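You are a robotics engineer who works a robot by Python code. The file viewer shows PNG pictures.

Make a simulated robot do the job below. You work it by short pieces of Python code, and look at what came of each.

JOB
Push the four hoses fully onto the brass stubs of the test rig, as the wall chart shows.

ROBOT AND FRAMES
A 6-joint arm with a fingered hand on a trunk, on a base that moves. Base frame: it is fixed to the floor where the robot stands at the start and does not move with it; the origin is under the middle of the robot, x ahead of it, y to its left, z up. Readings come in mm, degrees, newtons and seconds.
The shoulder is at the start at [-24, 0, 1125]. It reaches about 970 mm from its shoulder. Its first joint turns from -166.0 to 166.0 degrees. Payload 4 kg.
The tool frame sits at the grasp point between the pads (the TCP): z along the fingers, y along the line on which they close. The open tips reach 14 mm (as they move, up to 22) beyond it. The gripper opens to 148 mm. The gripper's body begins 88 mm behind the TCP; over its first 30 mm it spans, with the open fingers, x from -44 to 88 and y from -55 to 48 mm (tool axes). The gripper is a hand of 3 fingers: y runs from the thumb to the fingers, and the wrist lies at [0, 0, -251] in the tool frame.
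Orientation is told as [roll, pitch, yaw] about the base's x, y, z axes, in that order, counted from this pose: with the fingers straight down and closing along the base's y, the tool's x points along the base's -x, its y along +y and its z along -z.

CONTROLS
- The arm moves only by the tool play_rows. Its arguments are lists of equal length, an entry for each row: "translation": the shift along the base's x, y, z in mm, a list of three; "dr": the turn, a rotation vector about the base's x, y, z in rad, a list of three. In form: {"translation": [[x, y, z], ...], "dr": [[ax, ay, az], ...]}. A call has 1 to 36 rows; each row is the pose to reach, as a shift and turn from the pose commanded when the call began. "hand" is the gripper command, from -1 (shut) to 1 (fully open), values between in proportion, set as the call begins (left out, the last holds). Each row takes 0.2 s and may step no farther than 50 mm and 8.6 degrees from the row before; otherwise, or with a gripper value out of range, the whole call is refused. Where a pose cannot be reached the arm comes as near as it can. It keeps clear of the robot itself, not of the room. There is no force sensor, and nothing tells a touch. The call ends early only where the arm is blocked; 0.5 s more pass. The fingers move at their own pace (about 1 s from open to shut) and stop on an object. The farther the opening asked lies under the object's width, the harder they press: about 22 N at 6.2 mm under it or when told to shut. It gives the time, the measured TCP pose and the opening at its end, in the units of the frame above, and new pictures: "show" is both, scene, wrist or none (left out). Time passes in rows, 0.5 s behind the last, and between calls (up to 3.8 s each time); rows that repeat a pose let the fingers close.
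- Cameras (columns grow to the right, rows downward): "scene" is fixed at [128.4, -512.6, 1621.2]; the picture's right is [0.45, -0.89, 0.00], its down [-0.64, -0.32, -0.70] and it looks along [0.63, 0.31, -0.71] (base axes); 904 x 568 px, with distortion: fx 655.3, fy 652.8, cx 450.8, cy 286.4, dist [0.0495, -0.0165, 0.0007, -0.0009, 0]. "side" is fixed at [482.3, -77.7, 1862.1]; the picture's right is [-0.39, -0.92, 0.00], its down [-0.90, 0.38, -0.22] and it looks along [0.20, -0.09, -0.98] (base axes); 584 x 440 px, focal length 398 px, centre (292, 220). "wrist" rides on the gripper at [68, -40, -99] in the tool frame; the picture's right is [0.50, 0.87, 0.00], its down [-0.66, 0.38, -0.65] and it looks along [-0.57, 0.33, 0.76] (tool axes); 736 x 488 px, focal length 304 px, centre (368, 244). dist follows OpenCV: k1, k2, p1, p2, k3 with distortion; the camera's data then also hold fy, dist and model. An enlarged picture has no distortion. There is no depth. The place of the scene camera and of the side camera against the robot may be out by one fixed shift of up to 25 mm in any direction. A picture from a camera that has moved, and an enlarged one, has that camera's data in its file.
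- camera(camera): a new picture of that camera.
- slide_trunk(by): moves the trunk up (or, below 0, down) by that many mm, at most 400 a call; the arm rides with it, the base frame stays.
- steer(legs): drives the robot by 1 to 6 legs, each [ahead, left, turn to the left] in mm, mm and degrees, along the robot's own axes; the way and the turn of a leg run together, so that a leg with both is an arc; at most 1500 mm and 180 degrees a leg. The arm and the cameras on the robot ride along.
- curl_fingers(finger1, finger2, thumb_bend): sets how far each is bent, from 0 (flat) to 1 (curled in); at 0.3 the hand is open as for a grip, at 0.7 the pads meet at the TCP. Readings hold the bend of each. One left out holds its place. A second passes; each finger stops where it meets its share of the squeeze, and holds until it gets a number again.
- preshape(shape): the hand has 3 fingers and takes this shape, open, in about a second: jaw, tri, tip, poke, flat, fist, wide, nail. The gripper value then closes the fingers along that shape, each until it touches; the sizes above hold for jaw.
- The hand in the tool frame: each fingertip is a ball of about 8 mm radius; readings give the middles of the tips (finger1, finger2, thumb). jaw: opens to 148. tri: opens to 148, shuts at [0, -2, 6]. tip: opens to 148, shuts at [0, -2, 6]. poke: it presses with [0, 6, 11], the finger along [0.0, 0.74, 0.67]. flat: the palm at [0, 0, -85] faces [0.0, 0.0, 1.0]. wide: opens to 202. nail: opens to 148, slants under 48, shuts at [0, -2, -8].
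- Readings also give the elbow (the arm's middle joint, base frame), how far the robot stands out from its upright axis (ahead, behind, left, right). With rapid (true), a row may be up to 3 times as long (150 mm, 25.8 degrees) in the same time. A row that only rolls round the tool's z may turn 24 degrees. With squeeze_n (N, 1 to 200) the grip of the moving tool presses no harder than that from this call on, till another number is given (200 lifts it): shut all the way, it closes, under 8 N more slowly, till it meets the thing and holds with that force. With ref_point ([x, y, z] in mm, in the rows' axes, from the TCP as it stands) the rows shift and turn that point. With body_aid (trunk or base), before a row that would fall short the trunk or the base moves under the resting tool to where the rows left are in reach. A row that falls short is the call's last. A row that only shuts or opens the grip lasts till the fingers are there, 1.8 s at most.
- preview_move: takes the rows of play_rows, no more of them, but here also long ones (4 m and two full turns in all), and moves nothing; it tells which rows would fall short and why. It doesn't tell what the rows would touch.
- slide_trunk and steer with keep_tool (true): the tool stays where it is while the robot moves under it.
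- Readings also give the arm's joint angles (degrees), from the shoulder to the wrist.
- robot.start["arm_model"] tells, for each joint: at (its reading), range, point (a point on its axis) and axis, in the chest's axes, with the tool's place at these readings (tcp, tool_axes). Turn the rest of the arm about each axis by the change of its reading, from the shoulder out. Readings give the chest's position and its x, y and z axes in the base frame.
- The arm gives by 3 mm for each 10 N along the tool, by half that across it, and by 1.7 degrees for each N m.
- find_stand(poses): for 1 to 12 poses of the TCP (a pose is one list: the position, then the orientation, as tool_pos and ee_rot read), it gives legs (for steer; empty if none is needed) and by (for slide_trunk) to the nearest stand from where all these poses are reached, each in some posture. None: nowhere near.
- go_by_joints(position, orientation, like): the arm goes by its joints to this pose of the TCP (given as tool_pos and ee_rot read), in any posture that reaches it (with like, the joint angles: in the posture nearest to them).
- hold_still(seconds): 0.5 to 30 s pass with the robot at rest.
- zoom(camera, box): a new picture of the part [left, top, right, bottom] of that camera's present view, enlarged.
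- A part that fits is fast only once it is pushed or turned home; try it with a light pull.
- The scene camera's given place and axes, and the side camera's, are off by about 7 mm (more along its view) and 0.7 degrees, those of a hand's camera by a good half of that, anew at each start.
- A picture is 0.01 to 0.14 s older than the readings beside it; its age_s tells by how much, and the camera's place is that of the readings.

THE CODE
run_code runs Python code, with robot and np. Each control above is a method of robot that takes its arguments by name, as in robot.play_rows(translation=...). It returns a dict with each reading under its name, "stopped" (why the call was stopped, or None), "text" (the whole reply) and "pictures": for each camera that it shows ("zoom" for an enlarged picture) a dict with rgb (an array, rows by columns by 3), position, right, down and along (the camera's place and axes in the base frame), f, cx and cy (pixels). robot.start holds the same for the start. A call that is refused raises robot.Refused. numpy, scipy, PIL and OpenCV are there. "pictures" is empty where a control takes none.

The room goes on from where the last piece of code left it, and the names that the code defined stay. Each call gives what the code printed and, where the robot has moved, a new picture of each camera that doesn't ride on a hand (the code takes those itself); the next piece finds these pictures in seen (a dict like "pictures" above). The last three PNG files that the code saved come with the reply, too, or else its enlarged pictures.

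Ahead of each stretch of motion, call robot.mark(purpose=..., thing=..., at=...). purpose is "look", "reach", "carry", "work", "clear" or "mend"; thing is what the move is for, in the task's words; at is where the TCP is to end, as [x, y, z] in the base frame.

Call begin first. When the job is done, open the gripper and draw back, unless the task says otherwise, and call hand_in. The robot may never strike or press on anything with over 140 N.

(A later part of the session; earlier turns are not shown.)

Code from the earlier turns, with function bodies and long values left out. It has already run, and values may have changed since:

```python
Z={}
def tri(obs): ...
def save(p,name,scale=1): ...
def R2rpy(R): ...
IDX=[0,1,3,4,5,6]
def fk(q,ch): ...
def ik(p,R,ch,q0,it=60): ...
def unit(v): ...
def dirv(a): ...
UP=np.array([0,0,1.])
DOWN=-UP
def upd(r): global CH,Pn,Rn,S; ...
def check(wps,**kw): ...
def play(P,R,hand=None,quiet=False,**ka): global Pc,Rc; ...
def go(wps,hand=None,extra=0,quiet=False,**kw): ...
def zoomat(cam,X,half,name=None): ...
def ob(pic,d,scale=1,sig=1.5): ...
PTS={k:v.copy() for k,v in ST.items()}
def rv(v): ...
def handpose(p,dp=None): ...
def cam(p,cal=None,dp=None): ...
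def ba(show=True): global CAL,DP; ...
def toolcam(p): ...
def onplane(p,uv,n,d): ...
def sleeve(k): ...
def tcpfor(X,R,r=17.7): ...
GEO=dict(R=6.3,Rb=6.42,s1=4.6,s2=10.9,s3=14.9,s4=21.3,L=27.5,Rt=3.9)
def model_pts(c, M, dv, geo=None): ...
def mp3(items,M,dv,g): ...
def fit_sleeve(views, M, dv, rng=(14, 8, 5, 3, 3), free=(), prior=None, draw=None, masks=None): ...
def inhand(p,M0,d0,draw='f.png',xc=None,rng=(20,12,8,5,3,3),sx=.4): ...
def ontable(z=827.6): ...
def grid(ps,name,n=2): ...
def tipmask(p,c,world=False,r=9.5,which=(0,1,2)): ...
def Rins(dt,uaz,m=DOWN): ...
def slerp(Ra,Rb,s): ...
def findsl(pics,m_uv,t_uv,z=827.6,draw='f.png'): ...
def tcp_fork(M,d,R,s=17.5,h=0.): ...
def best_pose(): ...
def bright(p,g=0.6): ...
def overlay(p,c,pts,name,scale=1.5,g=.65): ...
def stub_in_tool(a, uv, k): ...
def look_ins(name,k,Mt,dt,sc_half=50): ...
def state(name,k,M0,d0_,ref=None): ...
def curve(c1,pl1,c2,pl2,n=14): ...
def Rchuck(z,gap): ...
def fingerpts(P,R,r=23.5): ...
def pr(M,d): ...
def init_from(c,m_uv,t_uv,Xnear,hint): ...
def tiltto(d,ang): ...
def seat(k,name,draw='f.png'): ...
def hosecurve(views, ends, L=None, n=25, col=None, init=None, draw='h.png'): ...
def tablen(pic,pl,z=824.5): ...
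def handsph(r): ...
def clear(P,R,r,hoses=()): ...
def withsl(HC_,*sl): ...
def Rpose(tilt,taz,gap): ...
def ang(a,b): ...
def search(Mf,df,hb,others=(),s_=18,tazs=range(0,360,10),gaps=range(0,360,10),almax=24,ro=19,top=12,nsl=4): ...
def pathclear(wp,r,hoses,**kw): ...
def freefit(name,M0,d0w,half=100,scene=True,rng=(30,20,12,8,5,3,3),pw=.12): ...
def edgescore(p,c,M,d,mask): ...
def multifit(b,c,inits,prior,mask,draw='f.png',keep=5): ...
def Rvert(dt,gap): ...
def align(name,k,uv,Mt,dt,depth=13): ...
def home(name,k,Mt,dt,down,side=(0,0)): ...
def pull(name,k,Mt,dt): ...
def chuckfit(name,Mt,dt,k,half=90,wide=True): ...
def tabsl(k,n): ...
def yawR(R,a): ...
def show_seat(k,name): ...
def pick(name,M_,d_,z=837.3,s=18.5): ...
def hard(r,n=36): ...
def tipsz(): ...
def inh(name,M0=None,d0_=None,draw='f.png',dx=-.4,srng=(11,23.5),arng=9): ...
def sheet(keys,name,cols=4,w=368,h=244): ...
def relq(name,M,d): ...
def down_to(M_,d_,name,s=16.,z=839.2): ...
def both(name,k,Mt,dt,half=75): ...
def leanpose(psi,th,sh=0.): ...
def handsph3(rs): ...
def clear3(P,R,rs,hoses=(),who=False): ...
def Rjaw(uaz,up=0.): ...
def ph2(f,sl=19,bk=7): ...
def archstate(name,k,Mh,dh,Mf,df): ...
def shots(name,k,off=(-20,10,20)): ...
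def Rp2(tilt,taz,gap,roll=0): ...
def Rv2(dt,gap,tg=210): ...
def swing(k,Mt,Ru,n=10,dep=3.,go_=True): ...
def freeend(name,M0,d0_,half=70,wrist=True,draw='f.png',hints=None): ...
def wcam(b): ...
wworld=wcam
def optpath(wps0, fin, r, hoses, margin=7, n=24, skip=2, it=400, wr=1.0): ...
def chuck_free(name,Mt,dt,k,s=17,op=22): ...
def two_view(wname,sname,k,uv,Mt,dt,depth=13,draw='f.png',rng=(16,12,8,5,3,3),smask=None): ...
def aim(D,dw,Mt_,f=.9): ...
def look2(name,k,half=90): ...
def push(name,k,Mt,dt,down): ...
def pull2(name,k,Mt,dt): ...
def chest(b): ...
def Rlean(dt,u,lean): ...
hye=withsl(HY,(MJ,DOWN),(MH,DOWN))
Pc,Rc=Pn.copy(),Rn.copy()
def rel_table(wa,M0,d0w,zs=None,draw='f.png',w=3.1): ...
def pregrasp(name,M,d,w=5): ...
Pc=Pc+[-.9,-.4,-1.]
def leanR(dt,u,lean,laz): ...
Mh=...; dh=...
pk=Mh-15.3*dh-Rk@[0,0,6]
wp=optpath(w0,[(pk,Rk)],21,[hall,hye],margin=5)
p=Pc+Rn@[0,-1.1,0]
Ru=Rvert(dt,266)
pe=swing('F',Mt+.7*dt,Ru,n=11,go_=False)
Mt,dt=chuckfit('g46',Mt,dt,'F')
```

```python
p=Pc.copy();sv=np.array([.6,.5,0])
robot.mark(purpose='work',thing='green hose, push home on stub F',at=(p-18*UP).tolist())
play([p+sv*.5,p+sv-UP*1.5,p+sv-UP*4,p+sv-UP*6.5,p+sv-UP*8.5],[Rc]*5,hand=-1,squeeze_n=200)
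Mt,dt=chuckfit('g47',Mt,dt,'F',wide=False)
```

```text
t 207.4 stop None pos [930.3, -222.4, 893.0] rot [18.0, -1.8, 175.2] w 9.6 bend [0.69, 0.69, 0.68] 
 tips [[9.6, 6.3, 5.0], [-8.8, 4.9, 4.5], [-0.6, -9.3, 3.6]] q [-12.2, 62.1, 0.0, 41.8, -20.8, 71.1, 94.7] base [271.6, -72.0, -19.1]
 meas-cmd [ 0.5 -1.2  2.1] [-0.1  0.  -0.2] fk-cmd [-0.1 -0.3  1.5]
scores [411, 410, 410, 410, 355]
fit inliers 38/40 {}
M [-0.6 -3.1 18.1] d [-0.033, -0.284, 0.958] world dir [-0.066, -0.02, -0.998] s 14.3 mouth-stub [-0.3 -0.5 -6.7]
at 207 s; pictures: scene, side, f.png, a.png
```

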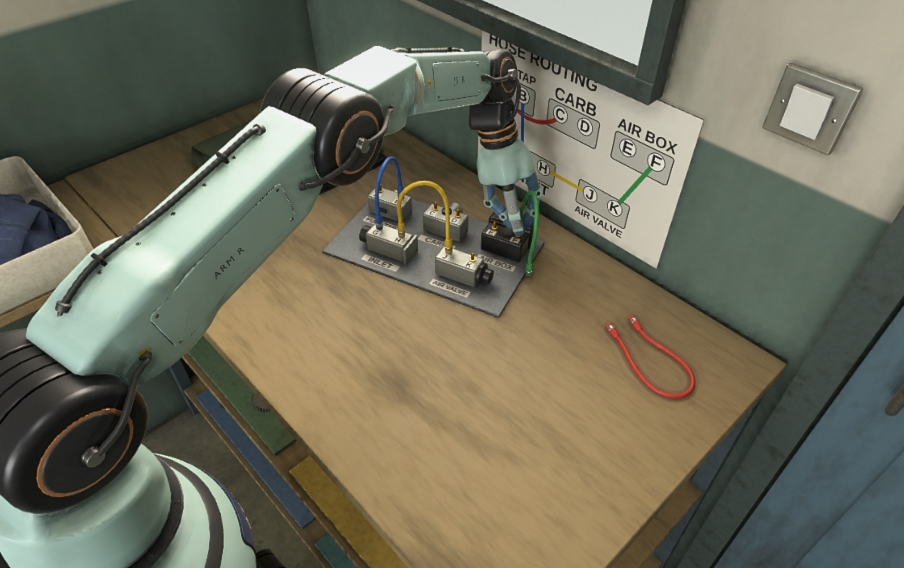

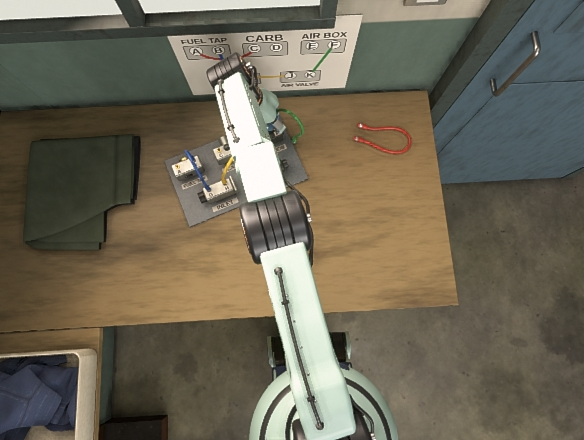

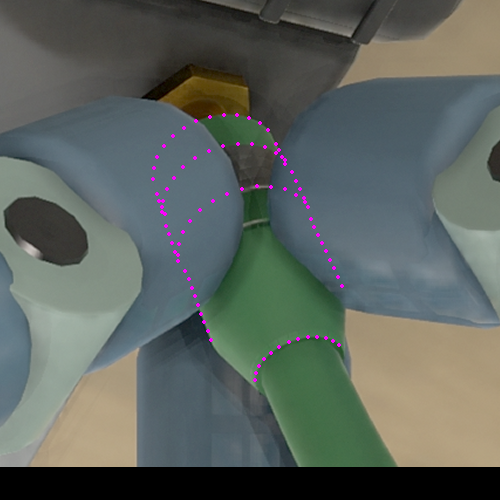

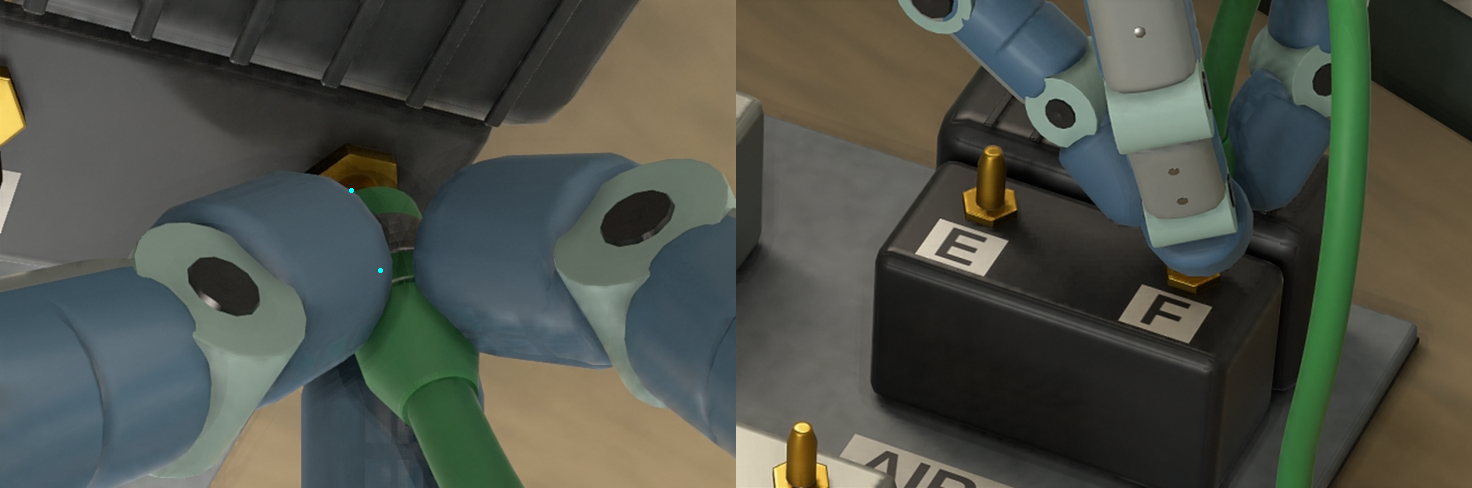

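```python
Mt,dt=home('g48','F',Mt,dt,11.5)
```

```text
t 208.7 stop None pos [929.8, -221.3, 886.2] rot [18.0, -1.6, 175.3] w 9.7 bend [0.69, 0.69, 0.68] 
 tips [[9.3, 6.7, 4.9], [-10.2, 5.2, 5.0], [-0.5, -7.3, 3.2]] q [-12.2, 62.6, 0.0, 42.1, -20.9, 70.1, 95.0] base [271.7, -72.0, -19.1]
 meas-cmd [ 0.  -0.1  6.8] [-0.1 -0.2 -0.1] fk-cmd [0.3 0.3 5.5]
scores [398, 398, 397, 397, 397]
fit inliers 34/37 {}
M [-0.8 -1.5 16.8] d [-0.015, -0.263, 0.965] world dir [-0.047, -0.044, -0.998] s 12.9 mouth-stub [ -0.5  -0.8 -12.1]
at 209 s; pictures: scene, side, f.png, a.png
```

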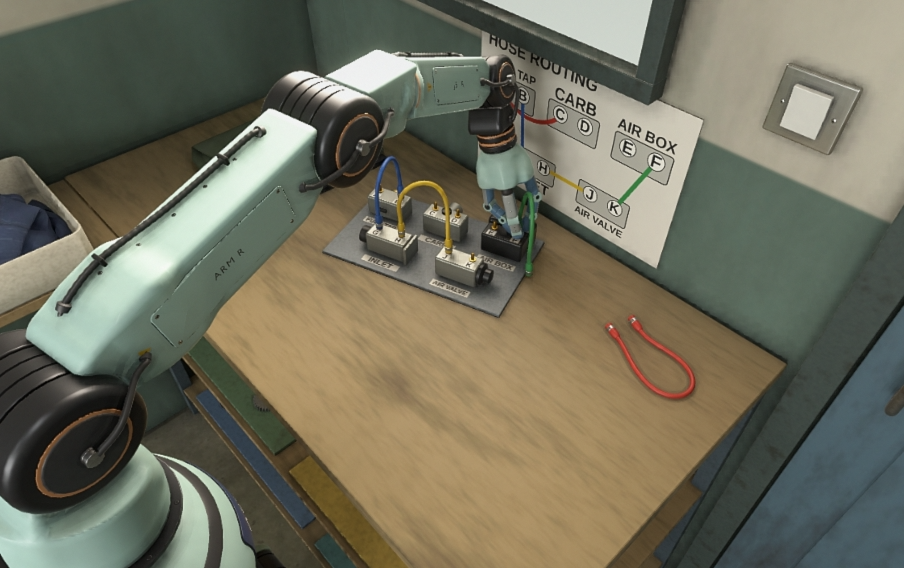

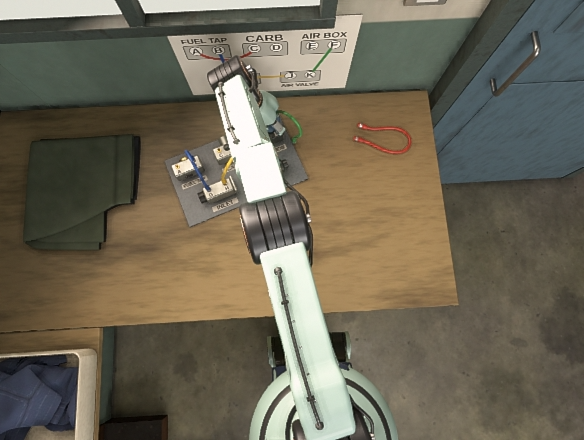

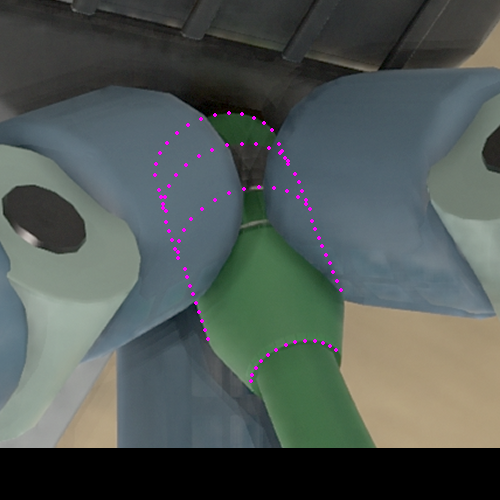

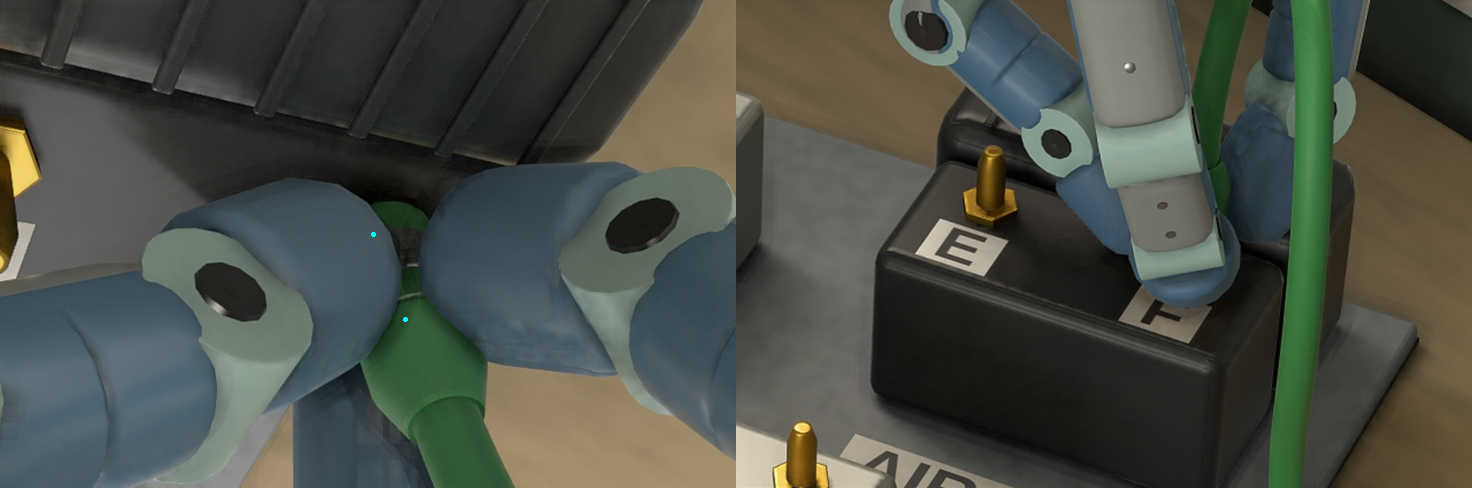

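```python
Mt,dt=home('g49','F',Mt,dt,2.0)
robot.mark(purpose='work',thing='green hose, light pull on stub F',at=(best_pose()+2*UP).tolist())
Mt,dt=pull('g50','F',Mt,dt)
```

```text
t 209.5 stop None pos [931.3, -219.5, 883.2] rot [17.9, -1.6, 175.3] w 9.8 bend [0.69, 0.69, 0.68] 
 tips [[9.3, 6.7, 4.9], [-10.2, 5.2, 5.0], [0.5, -8.2, 3.4]] q [-12.2, 62.8, 0.0, 41.9, -20.9, 70.1, 95.0] base [271.6, -72.0, -19.1]
 meas-cmd [1.5 1.7 5.8] [-0.  -0.2 -0.1] fk-cmd [0.  0.9 6.8]
scores [370, 370, 370, 370, 370]
fit inliers 35/37 {}
M [-0.5 -1.1 14.7] d [-0.028, -0.251, 0.968] world dir [-0.06, -0.054, -0.997] s 10.6 mouth-stub [  0.6   0.7 -11.9]
t 210.4 stop None pos [930.4, -220.5, 886.0] rot [17.9, -1.8, 175.4] w 9.3 bend [0.69, 0.69, 0.68] 
 tips [[8.7, 5.7, 5.3], [-10.2, 5.2, 5.0], [-0.6, -9.8, 3.0]] q [-12.2, 62.3, 0.0, 42.4, -20.7, 70.2, 94.9] base [271.7, -72.0, -19.1]
 meas-cmd [0.6 0.7 0.1] [-0.  0. -0.] fk-cmd [ 0.3  0.1 -0.1]
scores [370, 362, 362, 361, 360]
fit inliers 34/37 {}
M [ 0.1 -2.1 16.1] d [-0.025, -0.25, 0.968] world dir [-0.061, -0.055, -0.997] s 12.0 mouth-stub [  0.7   0.2 -11.3]
at 210 s; pictures: scene, side, f.png, a.png
```

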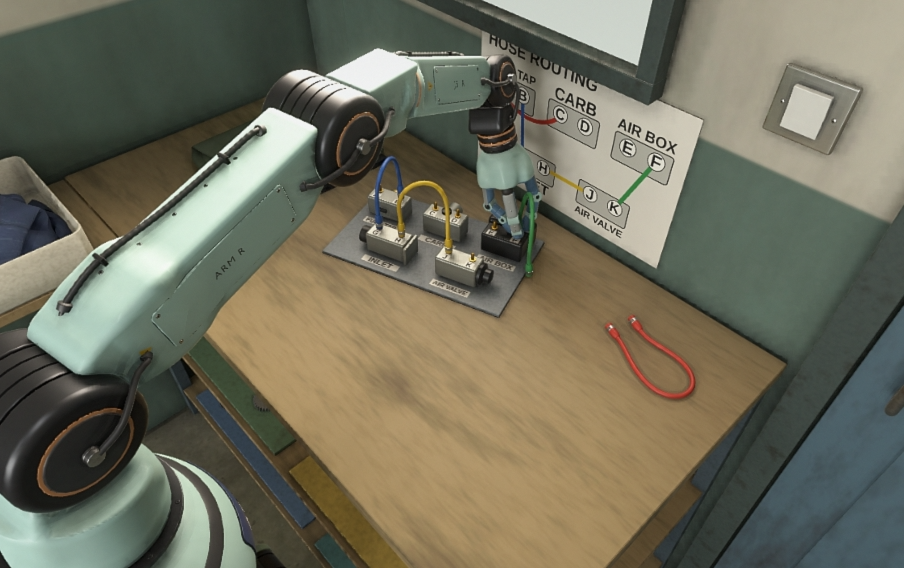

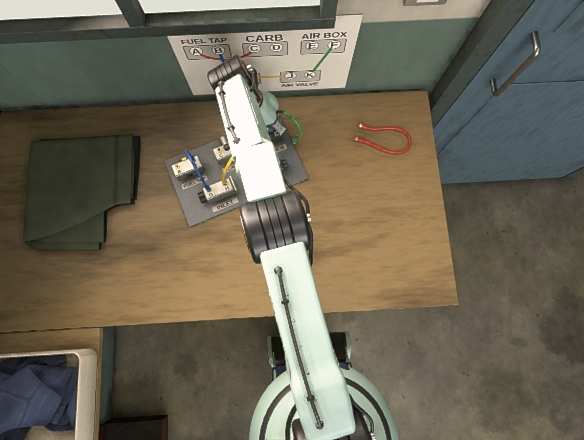

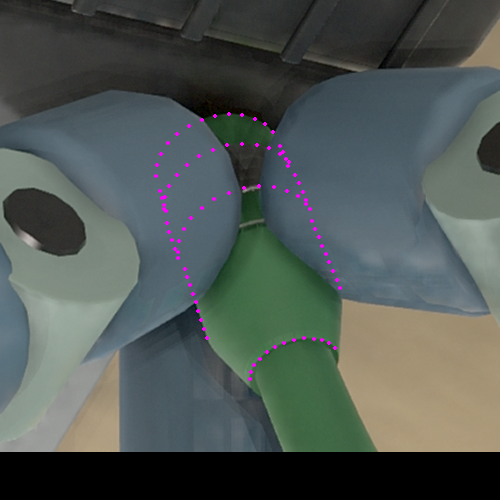

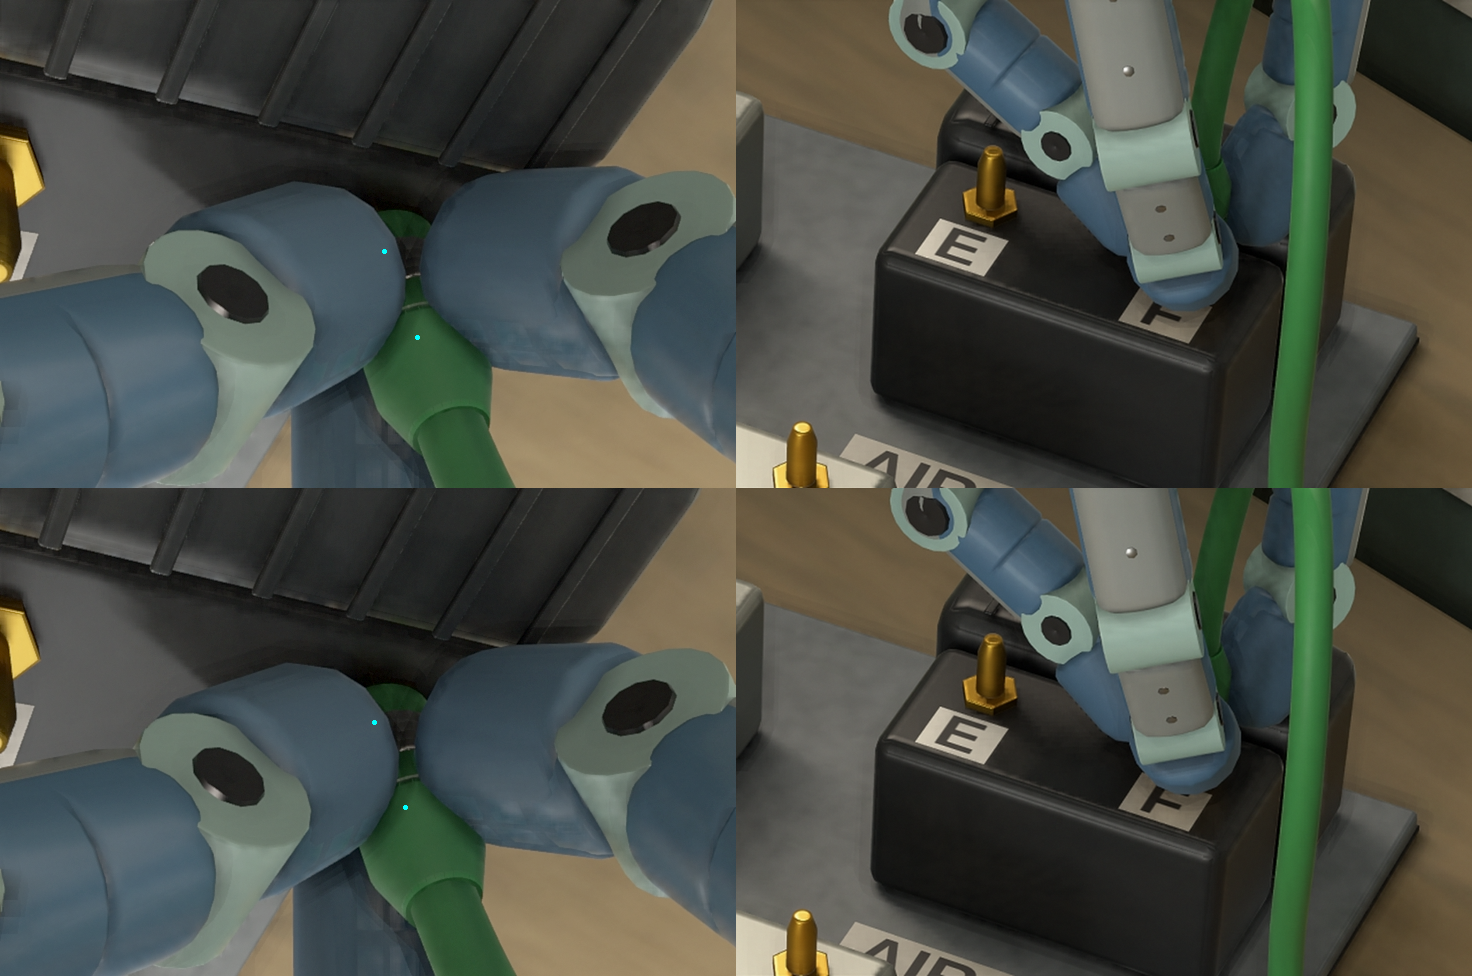

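```python
q=zoomat('scene',PTS['F']+[0,0,8],26,'s_g50z');c=cam(q);Ms=PTS['F']-12.6*UP
th=np.radians(np.arange(0,360,12));ring=lambda z,r:Ms+np.c_[r*np.cos(th),r*np.sin(th),np.full(len(th),z)]
overlay(q,c,[(ring(GEO['L'],GEO['Rt']),'magenta'),(ring(21.3,GEO['R']),'cyan')],'b.png',1,.8)
a=zoomat('scene',PTS['F']+[-20,-35,10],100,'s_g50f');b=zoomat('side',PTS['F']+[-20,-35,10],100,'d_g50f')
save(a,'a.png');save(b,'c.png',2);print(GEO)
```

```text
{'R': 6.15, 'Rb': 6.43, 's1': 4.75, 's2': 10.75, 's3': 14.9, 's4': 21.3, 'L': 27.0, 'Rt': 3.9}
at 210 s; pictures: b.png, a.png, c.png
```

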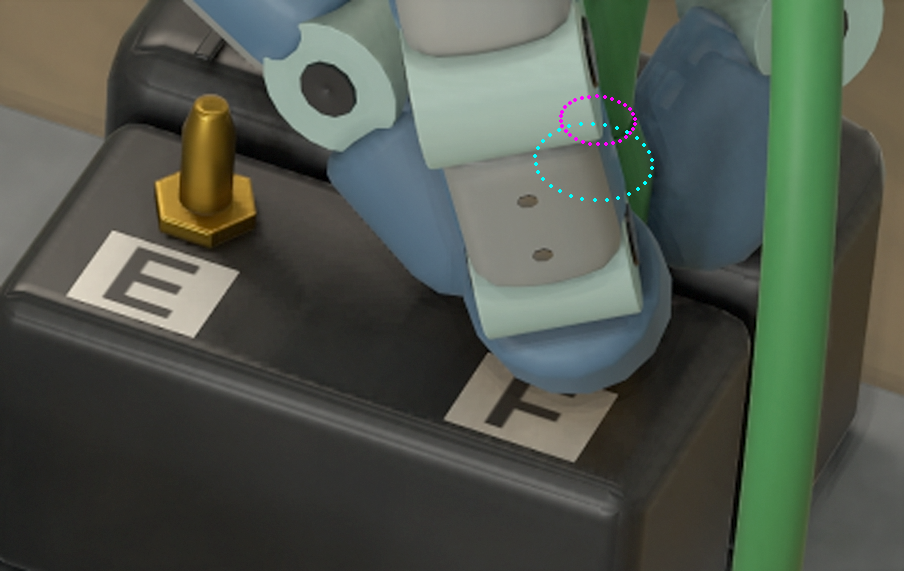

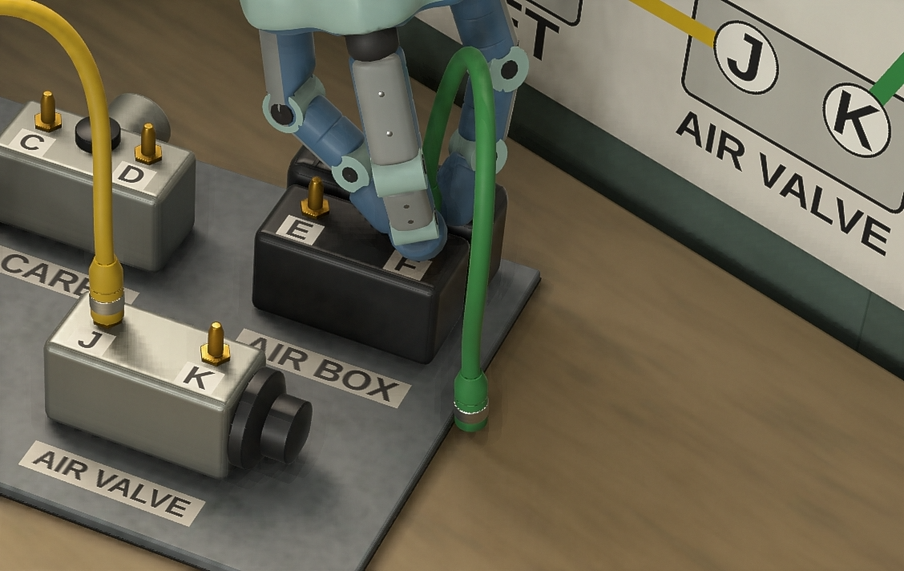

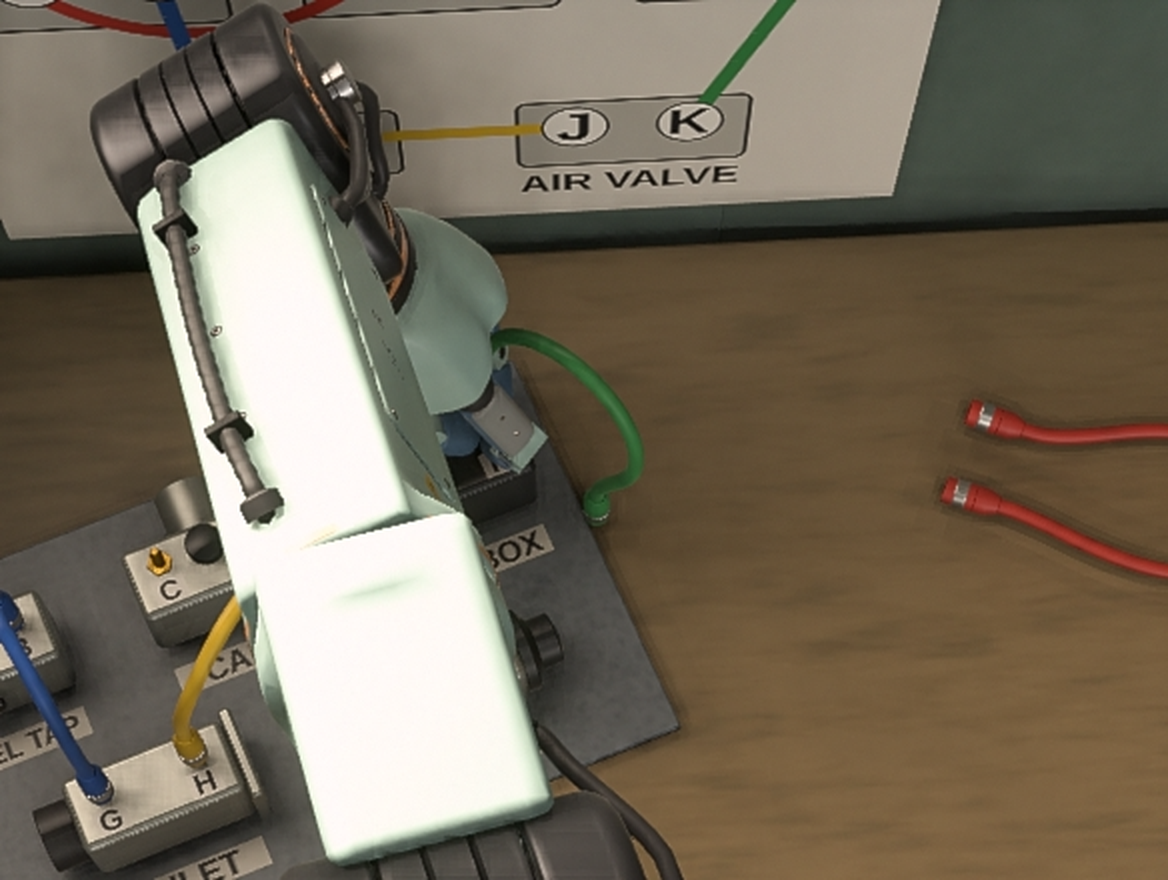

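```python
ca,cb=cam(Z['s_g50f']),cam(Z['d_g50f'])
Mf,e1=tri([(ca,(471,422)),(cb,(596/2,518/2))]);Tf,e2=tri([(ca,(471,374)),(cb,(598/2,492/2))]);print(Mf,Tf,e1,e2)
Mf,df=fit_sleeve([(Z['s_g50f'],ca),(Z['d_g50f'],cb)],Mf,unit(Mf-Tf),rng=(14,10,8,5,3,3),draw='b.png');print(Mf,df.round(2).tolist())
Mh,dh=PTS['F']-12.6*UP,DOWN
pa=np.array([(431,170),(434,135),(442,100),(453,68),(466,56),(479,70),(485,115),(485,170),(481,230),(476,290),(472,345)],float)
pb=np.array([(500,340),(525,338),(555,350),(585,375),(612,405),(630,440),(633,468),(622,483),(606,488)],float)/2
init=np.array([Mh-37*dh,[931,-226,930],[925,-240,985],[885,-275,985],[865,-290,930],[885,-272,875],Mf-37*df])
hg=hosecurve([(ca,pa),(cb,pb)],(Mh-27*dh,dh,Mf-27*df,df),L=251,init=init);print(hg[::3].round(0))
hb=withsl(hg,(Mh,dh),(Mf,df))
search(Mf,df,hb,others=[hye],s_=19,top=25)
```

```text
[ 892.7 -262.9  820.7] [ 892.1 -262.6  847.1] [0.8, 0.8] [1.1, 1.1]
fit inliers 150/172 {}
[ 893.7 -263.1  821.6] [0.12, -0.05, -0.99]
len 251 cost 2.0
[[ 929. -224.  896.]
 [ 931. -225.  920.]
 [ 929. -229.  948.]
 [ 917. -239.  968.]
 [ 900. -250.  973.]
 [ 885. -259.  968.]
 [ 874. -264.  959.]
 [ 868. -267.  943.]
 [ 868. -268.  915.]
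 [ 881. -264.  876.]]
(-0.1, 30, 140, 260, 23, [2.2, 0.4, 48.8], [3.8, 0.4, 48.8])
(-0.5, 26, 130, 260, 20, [1.5, -0.3, 48.0], [3.3, -0.3, 48.0])
(-0.6, 30, 140, 140, 23, [1.7, 1.4, 48.0], [3.5, 1.4, 48.0])
(-0.7, 18, 280, 270, 23, [4.3, -0.4, 92.5], [4.3, -0.4, 95.5])
(-0.8, 18, 280, 30, 23, [4.3, -0.5, 92.6], [4.3, -0.5, 95.6])
(-0.8, 18, 280, 150, 23, [4.3, -0.5, 91.7], [4.3, -0.5, 94.7])
(-1.0, 26, 130, 140, 20, [1.0, 0.4, 48.0], [3.0, 0.4, 48.0])
(-1.1, 26, 130, 10, 20, [0.9, -0.9, 19.5], [3.2, -0.9, 19.5])
(-1.1, 26, 130, 20, 20, [0.9, 0.6, 33.2], [3.0, 0.6, 33.2])
(-1.1, 30, 130, 10, 24, [1.2, 3.3, 19.1], [3.2, 2.2, 19.1])
(-1.1, 30, 140, 20, 23, [1.2, 1.2, 41.7], [3.2, 1.2, 41.7])
(-1.4, 22, 110, 260, 18, [0.4, -0.0, 49.3], [2.7, -0.0, 49.3])
(-1.4, 30, 140, 10, 23, [2.6, -1.0, 27.6], [4.0, -1.0, 27.6])
(-1.4, 30, 140, 270, 23, [0.9, 1.3, 46.5], [2.9, 1.3, 46.5])
(-1.5, 22, 110, 20, 18, [0.3, -0.0, 22.4], [2.6, -0.0, 22.4])
(-1.5, 30, 130, 260, 24, [0.9, 3.3, 40.8], [2.9, 2.3, 40.8])
(-1.6, 22, 110, 140, 18, [0.2, -0.0, 49.3], [2.5, -0.0, 49.3])
(-1.6, 26, 130, 270, 20, [0.4, 0.4, 48.0], [2.6, 0.4, 48.0])
(-1.7, 26, 120, 260, 21, [0.4, 3.6, 41.9], [2.6, 3.2, 41.9])
(-1.8, 22, 120, 280, 17, [-0.1, -1.7, 50.7], [2.3, -1.7, 50.7])
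(-1.9, 22, 110, 270, 18, [-0.1, -0.0, 49.3], [2.3, -0.0, 49.3])
(-1.9, 22, 120, 40, 17, [-0.2, -1.5, 50.6], [2.3, -1.5, 50.6])
(-2.0, 22, 110, 30, 18, [-0.2, -0.0, 36.4], [2.3, -0.0, 36.4])
(-2.0, 22, 120, 160, 17, [-0.3, -1.4, 50.1], [2.2, -1.4, 50.4])
(-2.0, 26, 130, 30, 20, [0.0, -0.4, 46.8], [2.4, -0.4, 46.8])
at 210 s; pictures: b.png
```

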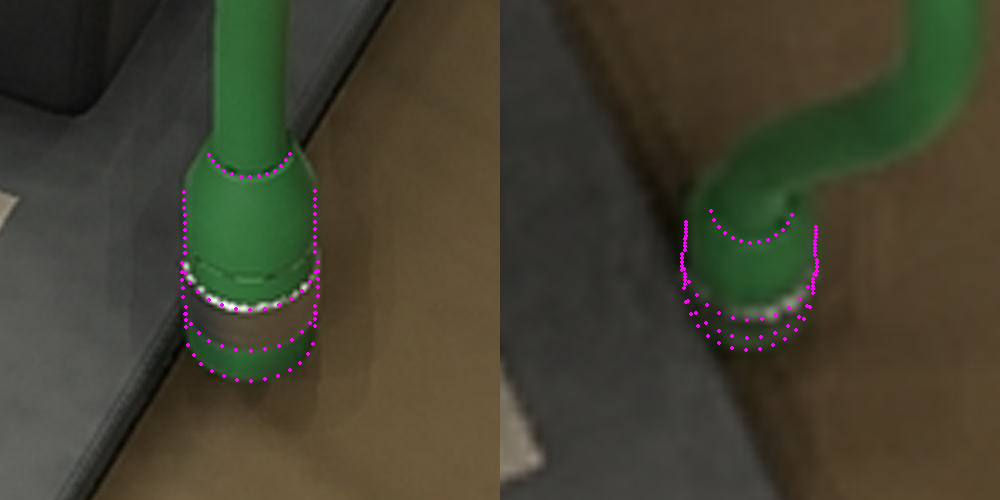

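```python
df=unit(df+unit(Mf-Tf));print(df.round(3).tolist())
w=zoomat('wrist',Mf+[0,0,40],120,'wg50f');cw=wworld(w);overlay(w,cw,[(hg,'magenta'),(Mf-np.outer([0,10,27],df),'cyan')],'a.png',1.3,.8)
q0=np.array(S['joint angles'],float);res=[]
for tilt in range(14,30,2):
  for taz in range(240,310,8):
    z=Rpose(tilt,taz,0)[:,2];al=ang(z,df)
    if al>25:continue
    R=Rpose(tilt,taz,0);P=Mf-18*df-R@[0,0,6];wd=np.linalg.norm(P-251*z-fk(q0,CH)[2][1])
    best=max([(min(clear(Mf-18*df-Rpose(tilt,taz,g)@[0,0,6],Rpose(tilt,taz,g),17,[hb[:-4]])),g) for g in range(60,180,10)])
    res.append((round(best[0],1),tilt,taz,best[1],round(al),round(wd)))
for r in sorted(res,reverse=True)[:30]:print(r)
```

```text
[0.089, -0.033, -0.995]
(np.float64(2.3), 22, 272, 140, 25, 713)
(np.float64(0.3), 20, 272, 140, 23, 709)
(np.float64(0.3), 18, 280, 150, 21, 714)
(np.float64(-0.6), 20, 280, 170, 23, 719)
(np.float64(-0.9), 22, 264, 140, 24, 700)
(np.float64(-1.1), 16, 288, 160, 20, 717)
(np.float64(-2.9), 20, 264, 140, 22, 697)
(np.float64(-3.0), 16, 280, 150, 19, 710)
(np.float64(-3.1), 18, 272, 150, 21, 705)
(np.float64(-3.2), 22, 256, 100, 23, 687)
(np.float64(-3.8), 24, 248, 90, 24, 675)
(np.float64(-4.5), 18, 264, 140, 20, 694)
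(np.float64(-4.6), 20, 256, 130, 21, 685)
(np.float64(-4.7), 16, 272, 150, 19, 701)
(np.float64(-5.0), 14, 296, 170, 18, 718)
(np.float64(-5.1), 22, 248, 90, 22, 674)
(np.float64(-5.6), 18, 288, 170, 22, 723)
(np.float64(-5.6), 14, 288, 170, 18, 712)
(np.float64(-6.2), 24, 240, 80, 24, 660)
(np.float64(-6.5), 14, 280, 160, 17, 705)
(np.float64(-6.8), 20, 240, 170, 20, 661)
(np.float64(-6.9), 14, 304, 170, 19, 724)
(np.float64(-7.4), 22, 240, 170, 22, 661)
(np.float64(-7.6), 16, 296, 170, 20, 725)
(np.float64(-7.7), 18, 248, 170, 19, 673)
(np.float64(-7.7), 16, 264, 90, 18, 692)
(np.float64(-7.9), 14, 272, 160, 17, 697)
(np.float64(-8.1), 16, 256, 140, 17, 682)
(np.float64(-8.2), 20, 248, 60, 21, 673)
(np.float64(-8.2), 18, 256, 80, 19, 684)
at 210 s; pictures: a.png
```

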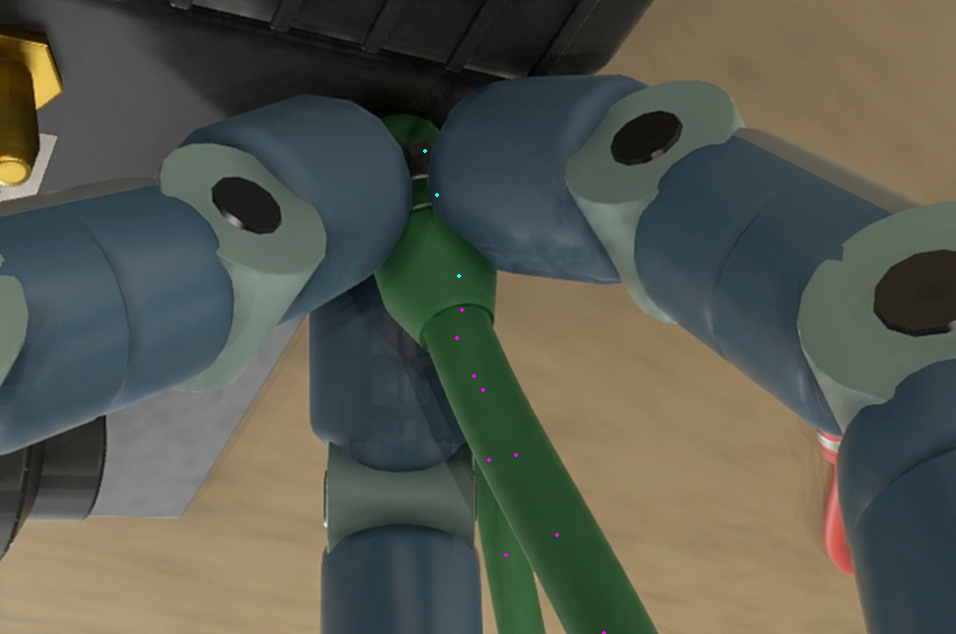

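```python
from scipy.interpolate import CubicHermiteSpline
def arch(k0,k1,L,side=0.):
    a,b=PTS[k0]+14.4*UP,PTS[k1]+14.4*UP;t=np.linspace(0,1,60)[:,None]
    e=unit(b-a);sdv=np.cross(UP,e)
    for h in np.arange(60,260,1.):
        C=(1-t)**3*a+3*t*(1-t)**2*(a+h*UP+side*sdv)+3*t*t*(1-t)*(b+h*UP+side*sdv)+t**3*b
        if np.linalg.norm(np.diff(C,axis=0),axis=1).sum()>=L:return C[::2]
hK=arch('F','K',251);print(hK[:,2].max())
res=[]
for tilt,taz in[(20,272),(18,280),(20,264),(18,264),(20,256),(22,248),(16,280),(20,240),(22,230),(24,215),(26,200),(26,180),(26,160),(26,140),(26,130),(22,110)]:
    out=[]
    for g in range(0,120,10):
        R=Rpose(tilt,taz,g);P=Mf-18*df-R@[0,0,6];c1=clear(P,R,17,[hb[:-4]]);dtt=R.T@df;Mtt=R.T@(Mf-P)
        R0=rv(np.cross(df,DOWN))@R;best=[]
        for yw in range(-180,180,10):
            Rk_=rv(UP*np.radians(yw))@R0;pk_=PTS['K']-12.6*UP-Rk_@Mtt;c2=clear(pk_,Rk_,13,[hye,hK[:-1]])
            best.append((min(c2[1],c2[2]+4),yw,round(c2[1]),round(c2[2]),round(np.degrees(np.arctan2(-Rk_[1,2],-Rk_[0,2]))%360)))
        b=max(best);out.append((round(min(c1[0],c1[1]+3,b[0]),1),g,np.round(c1,0).tolist(),b[1:]))
    print(tilt,taz,'al %.0f'%ang(R[:,2],df),sorted(out,reverse=True)[:2])
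```

```text
999.7806867906777
20 272 al 23 [(np.float64(1.5), 40, [7.0, -1.0], (-30, 16, 0, 254)), (np.float64(0.5), 30, [6.0, -0.0], (-20, 16, -3, 264))]
18 280 al 21 [(np.float64(1.5), 50, [4.0, -1.0], (-40, 15, 1, 252)), (np.float64(1.5), 40, [4.0, -1.0], (-30, 15, -2, 262))]
20 264 al 22 [(np.float64(0.7), 20, [1.0, -2.0], (-10, 16, -3, 267)), (np.float64(-1.3), 40, [6.0, -4.0], (-30, 15, 4, 247))]
18 264 al 20 [(np.float64(-2.2), 20, [1.0, -5.0], (-170, 2, 2, 109)), (np.float64(-3.3), 30, [7.0, -6.0], (-30, 17, -1, 249))]
20 256 al 21 [(np.float64(-2.9), 10, [-3.0, -6.0], (-160, 0, 3, 110)), (np.float64(-3.7), 40, [5.0, -7.0], (-30, 14, 6, 240))]
22 248 al 22 [(np.float64(-2.1), 90, [1.0, -5.0], (-40, 14, 8, 221)), (np.float64(-3.9), 60, [4.0, -7.0], (-90, 15, 9, 171))]
16 280 al 19 [(np.float64(-0.3), 40, [7.0, -3.0], (170, 3, 3, 104)), (np.float64(-0.4), 30, [5.0, -3.0], (-180, 3, 0, 114))]
20 240 al 20 [(np.float64(-3.6), 50, [4.0, -7.0], (-80, 16, 10, 175)), (np.float64(-4.5), 40, [5.0, -7.0], (-50, 14, 9, 205))]
22 230 al 21 [(np.float64(-3.4), 30, [4.0, -6.0], (-40, 14, 8, 204)), (np.float64(-4.1), 20, [4.0, -7.0], (-20, 14, 8, 224))]
24 215 al 21 [(np.float64(-4.8), 110, [-5.0, -8.0], (10, 16, 5, 236)), (np.float64(-4.8), 10, [1.0, -8.0], (0, 12, 8, 226))]
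26 200 al 22 [(np.float64(-4.3), 90, [-2.0, -7.0], (40, 14, 4, 249)), (np.float64(-4.3), 80, [2.0, -7.0], (50, 14, 0, 259))]
26 180 al 21 [(np.float64(-4.6), 50, [-1.0, -8.0], (70, 17, -1, 255)), (np.float64(-4.6), 40, [4.0, -8.0], (-10, 2, -3, 175))]
26 160 al 21 [(np.float64(-4.0), 0, [-1.0, -7.0], (40, 9, 3, 200)), (np.float64(-5.4), 10, [3.0, -8.0], (20, 3, 0, 180))]
26 140 al 21 [(np.float64(-0.4), 30, [1.0, -3.0], (90, 13, 8, 225)), (np.float64(-1.8), 40, [-0.0, -5.0], (70, 12, 9, 205))]
26 130 al 21 [(np.float64(1.0), 10, [1.0, -1.0], (110, 14, 7, 233)), (np.float64(0.6), 20, [1.0, 1.0], (100, 13, 8, 223))]
22 110 al 19 [(np.float64(0.0), 20, [0.0, -0.0], (60, 18, 11, 158)), (np.float64(-0.4), 30, [-0.0, -0.0], (50, 16, 12, 148))]
at 210 s; pictures: none, as the robot has not moved
```

```python
for tilt,taz,g in[(20,272,160),(20,272,280),(20,272,40),(19,272,270),(19,274,285),(19,270,275)]:
    R=Rpose(tilt,taz,g);P=Mf-18*df-R@[0,0,6];q,e=ik(P,R,CH,q0);print((tilt,taz,g),'al %.0f'%ang(R[:,2],df),np.round(clear(P,R,17,[hb[:-4]]),1),q[IDX].round(0),round(e,1))
    Mtt=R.T@(Mf-P);R0=rv(np.cross(df,DOWN))@R;s=''
    for yw in (-30,-50,-70,-90,-110):
        Rk_=rv(UP*np.radians(yw))@R0;pk_=PTS['K']-12.6*UP-Rk_@Mtt;c2=clear(pk_,Rk_,13,[hye,hK[:-1]]);qq,e=ik(pk_,Rk_,CH,q)
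        s+='\n    %d %s %s'%(yw,np.round(c2[1:]),qq[IDX].round(0))
    print(s[1:])
```

```text
(20, 272, 160) al 23 [ 6.4 -1.4] [  5.  69.  36.  19.  78. 169.] 0.0
    -30 [15.  2.] [  2.  44.  80.  29.  54. 172.]
    -50 [20. -1.] [  2.  40.  89.  34.  42. 172.]
    -70 [24. -5.] [  0.  37.  97.  37.  31. 172.]
    -90 [17. -9.] [ -3.  34. 102.  35.  20. 172.]
    -110 [  8. -13.] [ -6.  33. 105.  10.  12. 172.]
(20, 272, 280) al 23 [ 6.4 -1.5] [ 5. 69. 36. 19. 77. 50.] 0.2
    -30 [15. -8.] [ 2. 44. 80. 29. 54. 71.]
    -50 [20. -2.] [ 2. 40. 89. 34. 42. 84.]
    -70 [24. -5.] [  0.  37.  97.  37.  31. 100.]
    -90 [17. -9.] [ -3.  34. 102.  34.  20. 123.]
    -110 [  7. -13.] [ -6.  33. 104.   9.  13. 169.]
(20, 272, 40) al 23 [ 6.6 -1.5] [  5.  69.  36.  19.  78. -68.] 0.0
    -30 [16. -0.] [  2.  44.  80.  29.  54. -47.]
    -50 [21. -3.] [  2.  40.  89.  34.  42. -33.]
    -70 [23. -7.] [  0.  37.  97.  37.  31. -18.]
    -90 [ 16. -11.] [ -3.  34. 102.  34.  20.   5.]
    -110 [  7. -13.] [ -6.  33. 104.   9.  13.  51.]
(19, 272, 270) al 22 [ 6.6 -1.7] [ 5. 68. 37. 18. 76. 60.] 0.0
    -30 [18. -6.] [ 2. 44. 80. 27. 54. 83.]
    -50 [23. -8.] [ 1. 40. 88. 32. 43. 97.]
    -70 [ 21. -10.] [ -0.  37.  96.  35.  31. 113.]
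    -90 [ 14. -10.] [ -3.  34. 101.  31.  21. 137.]
    -110 [ 4. -7.] [ -6.  33. 103.   9.  14. 172.]
(19, 274, 285) al 22 [ 6.4 -2. ] [ 5. 69. 35. 18. 78. 45.] 0.0
    -30 [14. -5.] [ 2. 45. 79. 27. 55. 68.]
    -50 [18. -3.] [ 1. 41. 88. 32. 44. 81.]
    -70 [24. -3.] [ 0. 37. 95. 35. 32. 97.]
    -90 [19. -7.] [ -2.  35. 101.  32.  22. 120.]
    -110 [ 10. -11.] [ -6.  33. 103.  12.  14. 161.]
(19, 270, 275) al 22 [ 6.8 -3.5] [ 5. 67. 39. 19. 75. 54.] 0.1
    -30 [16. -8.] [ 2. 44. 80. 28. 53. 77.]
    -50 [22. -3.] [ 1. 40. 89. 32. 42. 91.]
    -70 [23. -7.] [ -0.  37.  96.  34.  31. 108.]
    -90 [ 15. -11.] [ -3.  34. 101.  29.  21. 133.]
    -110 [  6. -11.] [ -7.  33. 103.   5.  14. 172.]
at 210 s; pictures: none, as the robot has not moved
```

```python
p=Pc.copy()
play([p+UP*1.2,p+UP*2.3,p+UP*2.3],[Rc]*3)
Mt,dt=chuckfit('g51',Mt,dt,'F',wide=False)
q=zoomat('scene',PTS['F']+[0,0,8],26,'s_g51z');c=cam(q)
overlay(q,c,[(ring(GEO['L'],GEO['Rt']),'magenta'),(ring(21.3,GEO['R']),'cyan')],'b.png',1,.8)
Rk=Rpose(20,272,280);pk=Mf-18*df-Rk@[0,0,6];pre=pk+Rk@(dirv(30)*7+[0,0,-20])
for nm,w0 in [('over',[(Pc+[3,20,45],Rc),(np.array([935,-225,995.]),slerp(Rc,Rk,.35)),(np.array([925,-295,965.]),Rpose(17,250,280)),(pk+[14,-22,60],Rpose(20,264,280))]),
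              ('round',[(Pc+[6,15,35],Rc),(np.array([955,-225,935.]),Rpose(8,150,272)),(np.array([942,-275,910.]),Rpose(15,235,278)),(pk+[20,-18,45],Rpose(19,258,280))])]:
    wq=optpath(w0,[(pre,Rk)],22,[hb,hye],margin=6,n=30)
    print(nm,[(p_.round(0).tolist(),R2rpy(R_).round(0).tolist()) for p_,R_ in wq]);check(wq,vmax=30,wmax=7);pathclear(wq,22,[hb,hye],vmax=30,wmax=7);globals()['w_'+nm]=wq
```

```text
t 211.2 stop None pos [929.4, -220.5, 886.9] rot [17.9, -1.9, 175.4] w 8.8 bend [0.69, 0.69, 0.68] 
 tips [[9.6, 6.5, 5.6], [-10.2, 5.2, 5.0], [-0.6, -9.8, 3.0]] q [-12.2, 62.2, 0.0, 42.5, -20.7, 70.2, 94.9] base [271.7, -72.0, -19.1]
 meas-cmd [-0.4  0.7 -1.3] [  -5.4  -83.5 -154.4] fk-cmd [ 0.4  0.1 -1.8]
scores [401, 401, 401, 401, 399]
fit inliers 37/39 {}
M [-0.2 -2.4 17.5] d [-0.016, -0.261, 0.965] world dir [0.029, -0.809, -0.587] s 13.5 mouth-stub [ 1.3 -9.7 -6.8]
cost 705.3955908386889 69.13040722268256
over [([931.0, -202.0, 934.0], [-38.0, -4.0, -7.0]), ([932.0, -228.0, 996.0], [-27.0, -4.0, -3.0]), ([925.0, -304.0, 959.0], [-7.0, -16.0, 3.0]), ([923.0, -302.0, 890.0], [0.0, -20.0, -3.0]), ([899.0, -274.0, 863.0], [-1.0, -6.0, 5.0])]
rows 15 min [-13.4  56.2  27.8 -20.6  63.3  42.5   0. ] max [ 9.4 71.2 48.7 30.1 83.1 95.3  0.1] end [ 5.6 71.2 27.8 18.7 83.1 51.   0. ] maxstep [4.4 4.5 8.3 7.  7.9 8.8 0.1]
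[[  0  12  38  32  24  17  12  10  15  28  35  28  13   4   1]
 [  5   6   8   6   8   6   6  12  13   8  10  14  10   3   0]
 [ 63  64  67  77  93 106 123 140 147 143 137 133 120 108 101]]
cost 1480.9701431224257 166.9407960646218
round [([915.0, -178.0, 924.0], [-31.0, -10.0, -7.0]), ([961.0, -274.0, 932.0], [-33.0, -7.0, 3.0]), ([994.0, -307.0, 891.0], [-6.0, -33.0, -13.0]), ([940.0, -301.0, 879.0], [-1.0, -23.0, -1.0]), ([899.0, -274.0, 863.0], [-1.0, -6.0, 5.0])]
rows 21 min [-13.2  48.7  27.8 -20.   38.8  40.9   0. ] max [ 8.8 71.2 62.1 35.5 83.1 97.1  0.2] end [ 5.6 71.2 27.8 18.7 83.1 51.   0. ] maxstep [ 2.2  6.1 12.6 11.3  9.3  8.8  0.2]
[[ -1   8  28  30  29  31  10   5   8  16  12  10   7   6  15  28  24  15   8   3   1]
 [  0   7  18  14   4  -9   8  15  21  26  31  32  36  39  35  28  24  17   8   2   0]
 [ 57  47  44  45  60  86 111 124 135 145 153 159 164 166 160 149 140 131 117 107 101]]
at 211 s; pictures: scene, side, f.png, a.png, b.png
```

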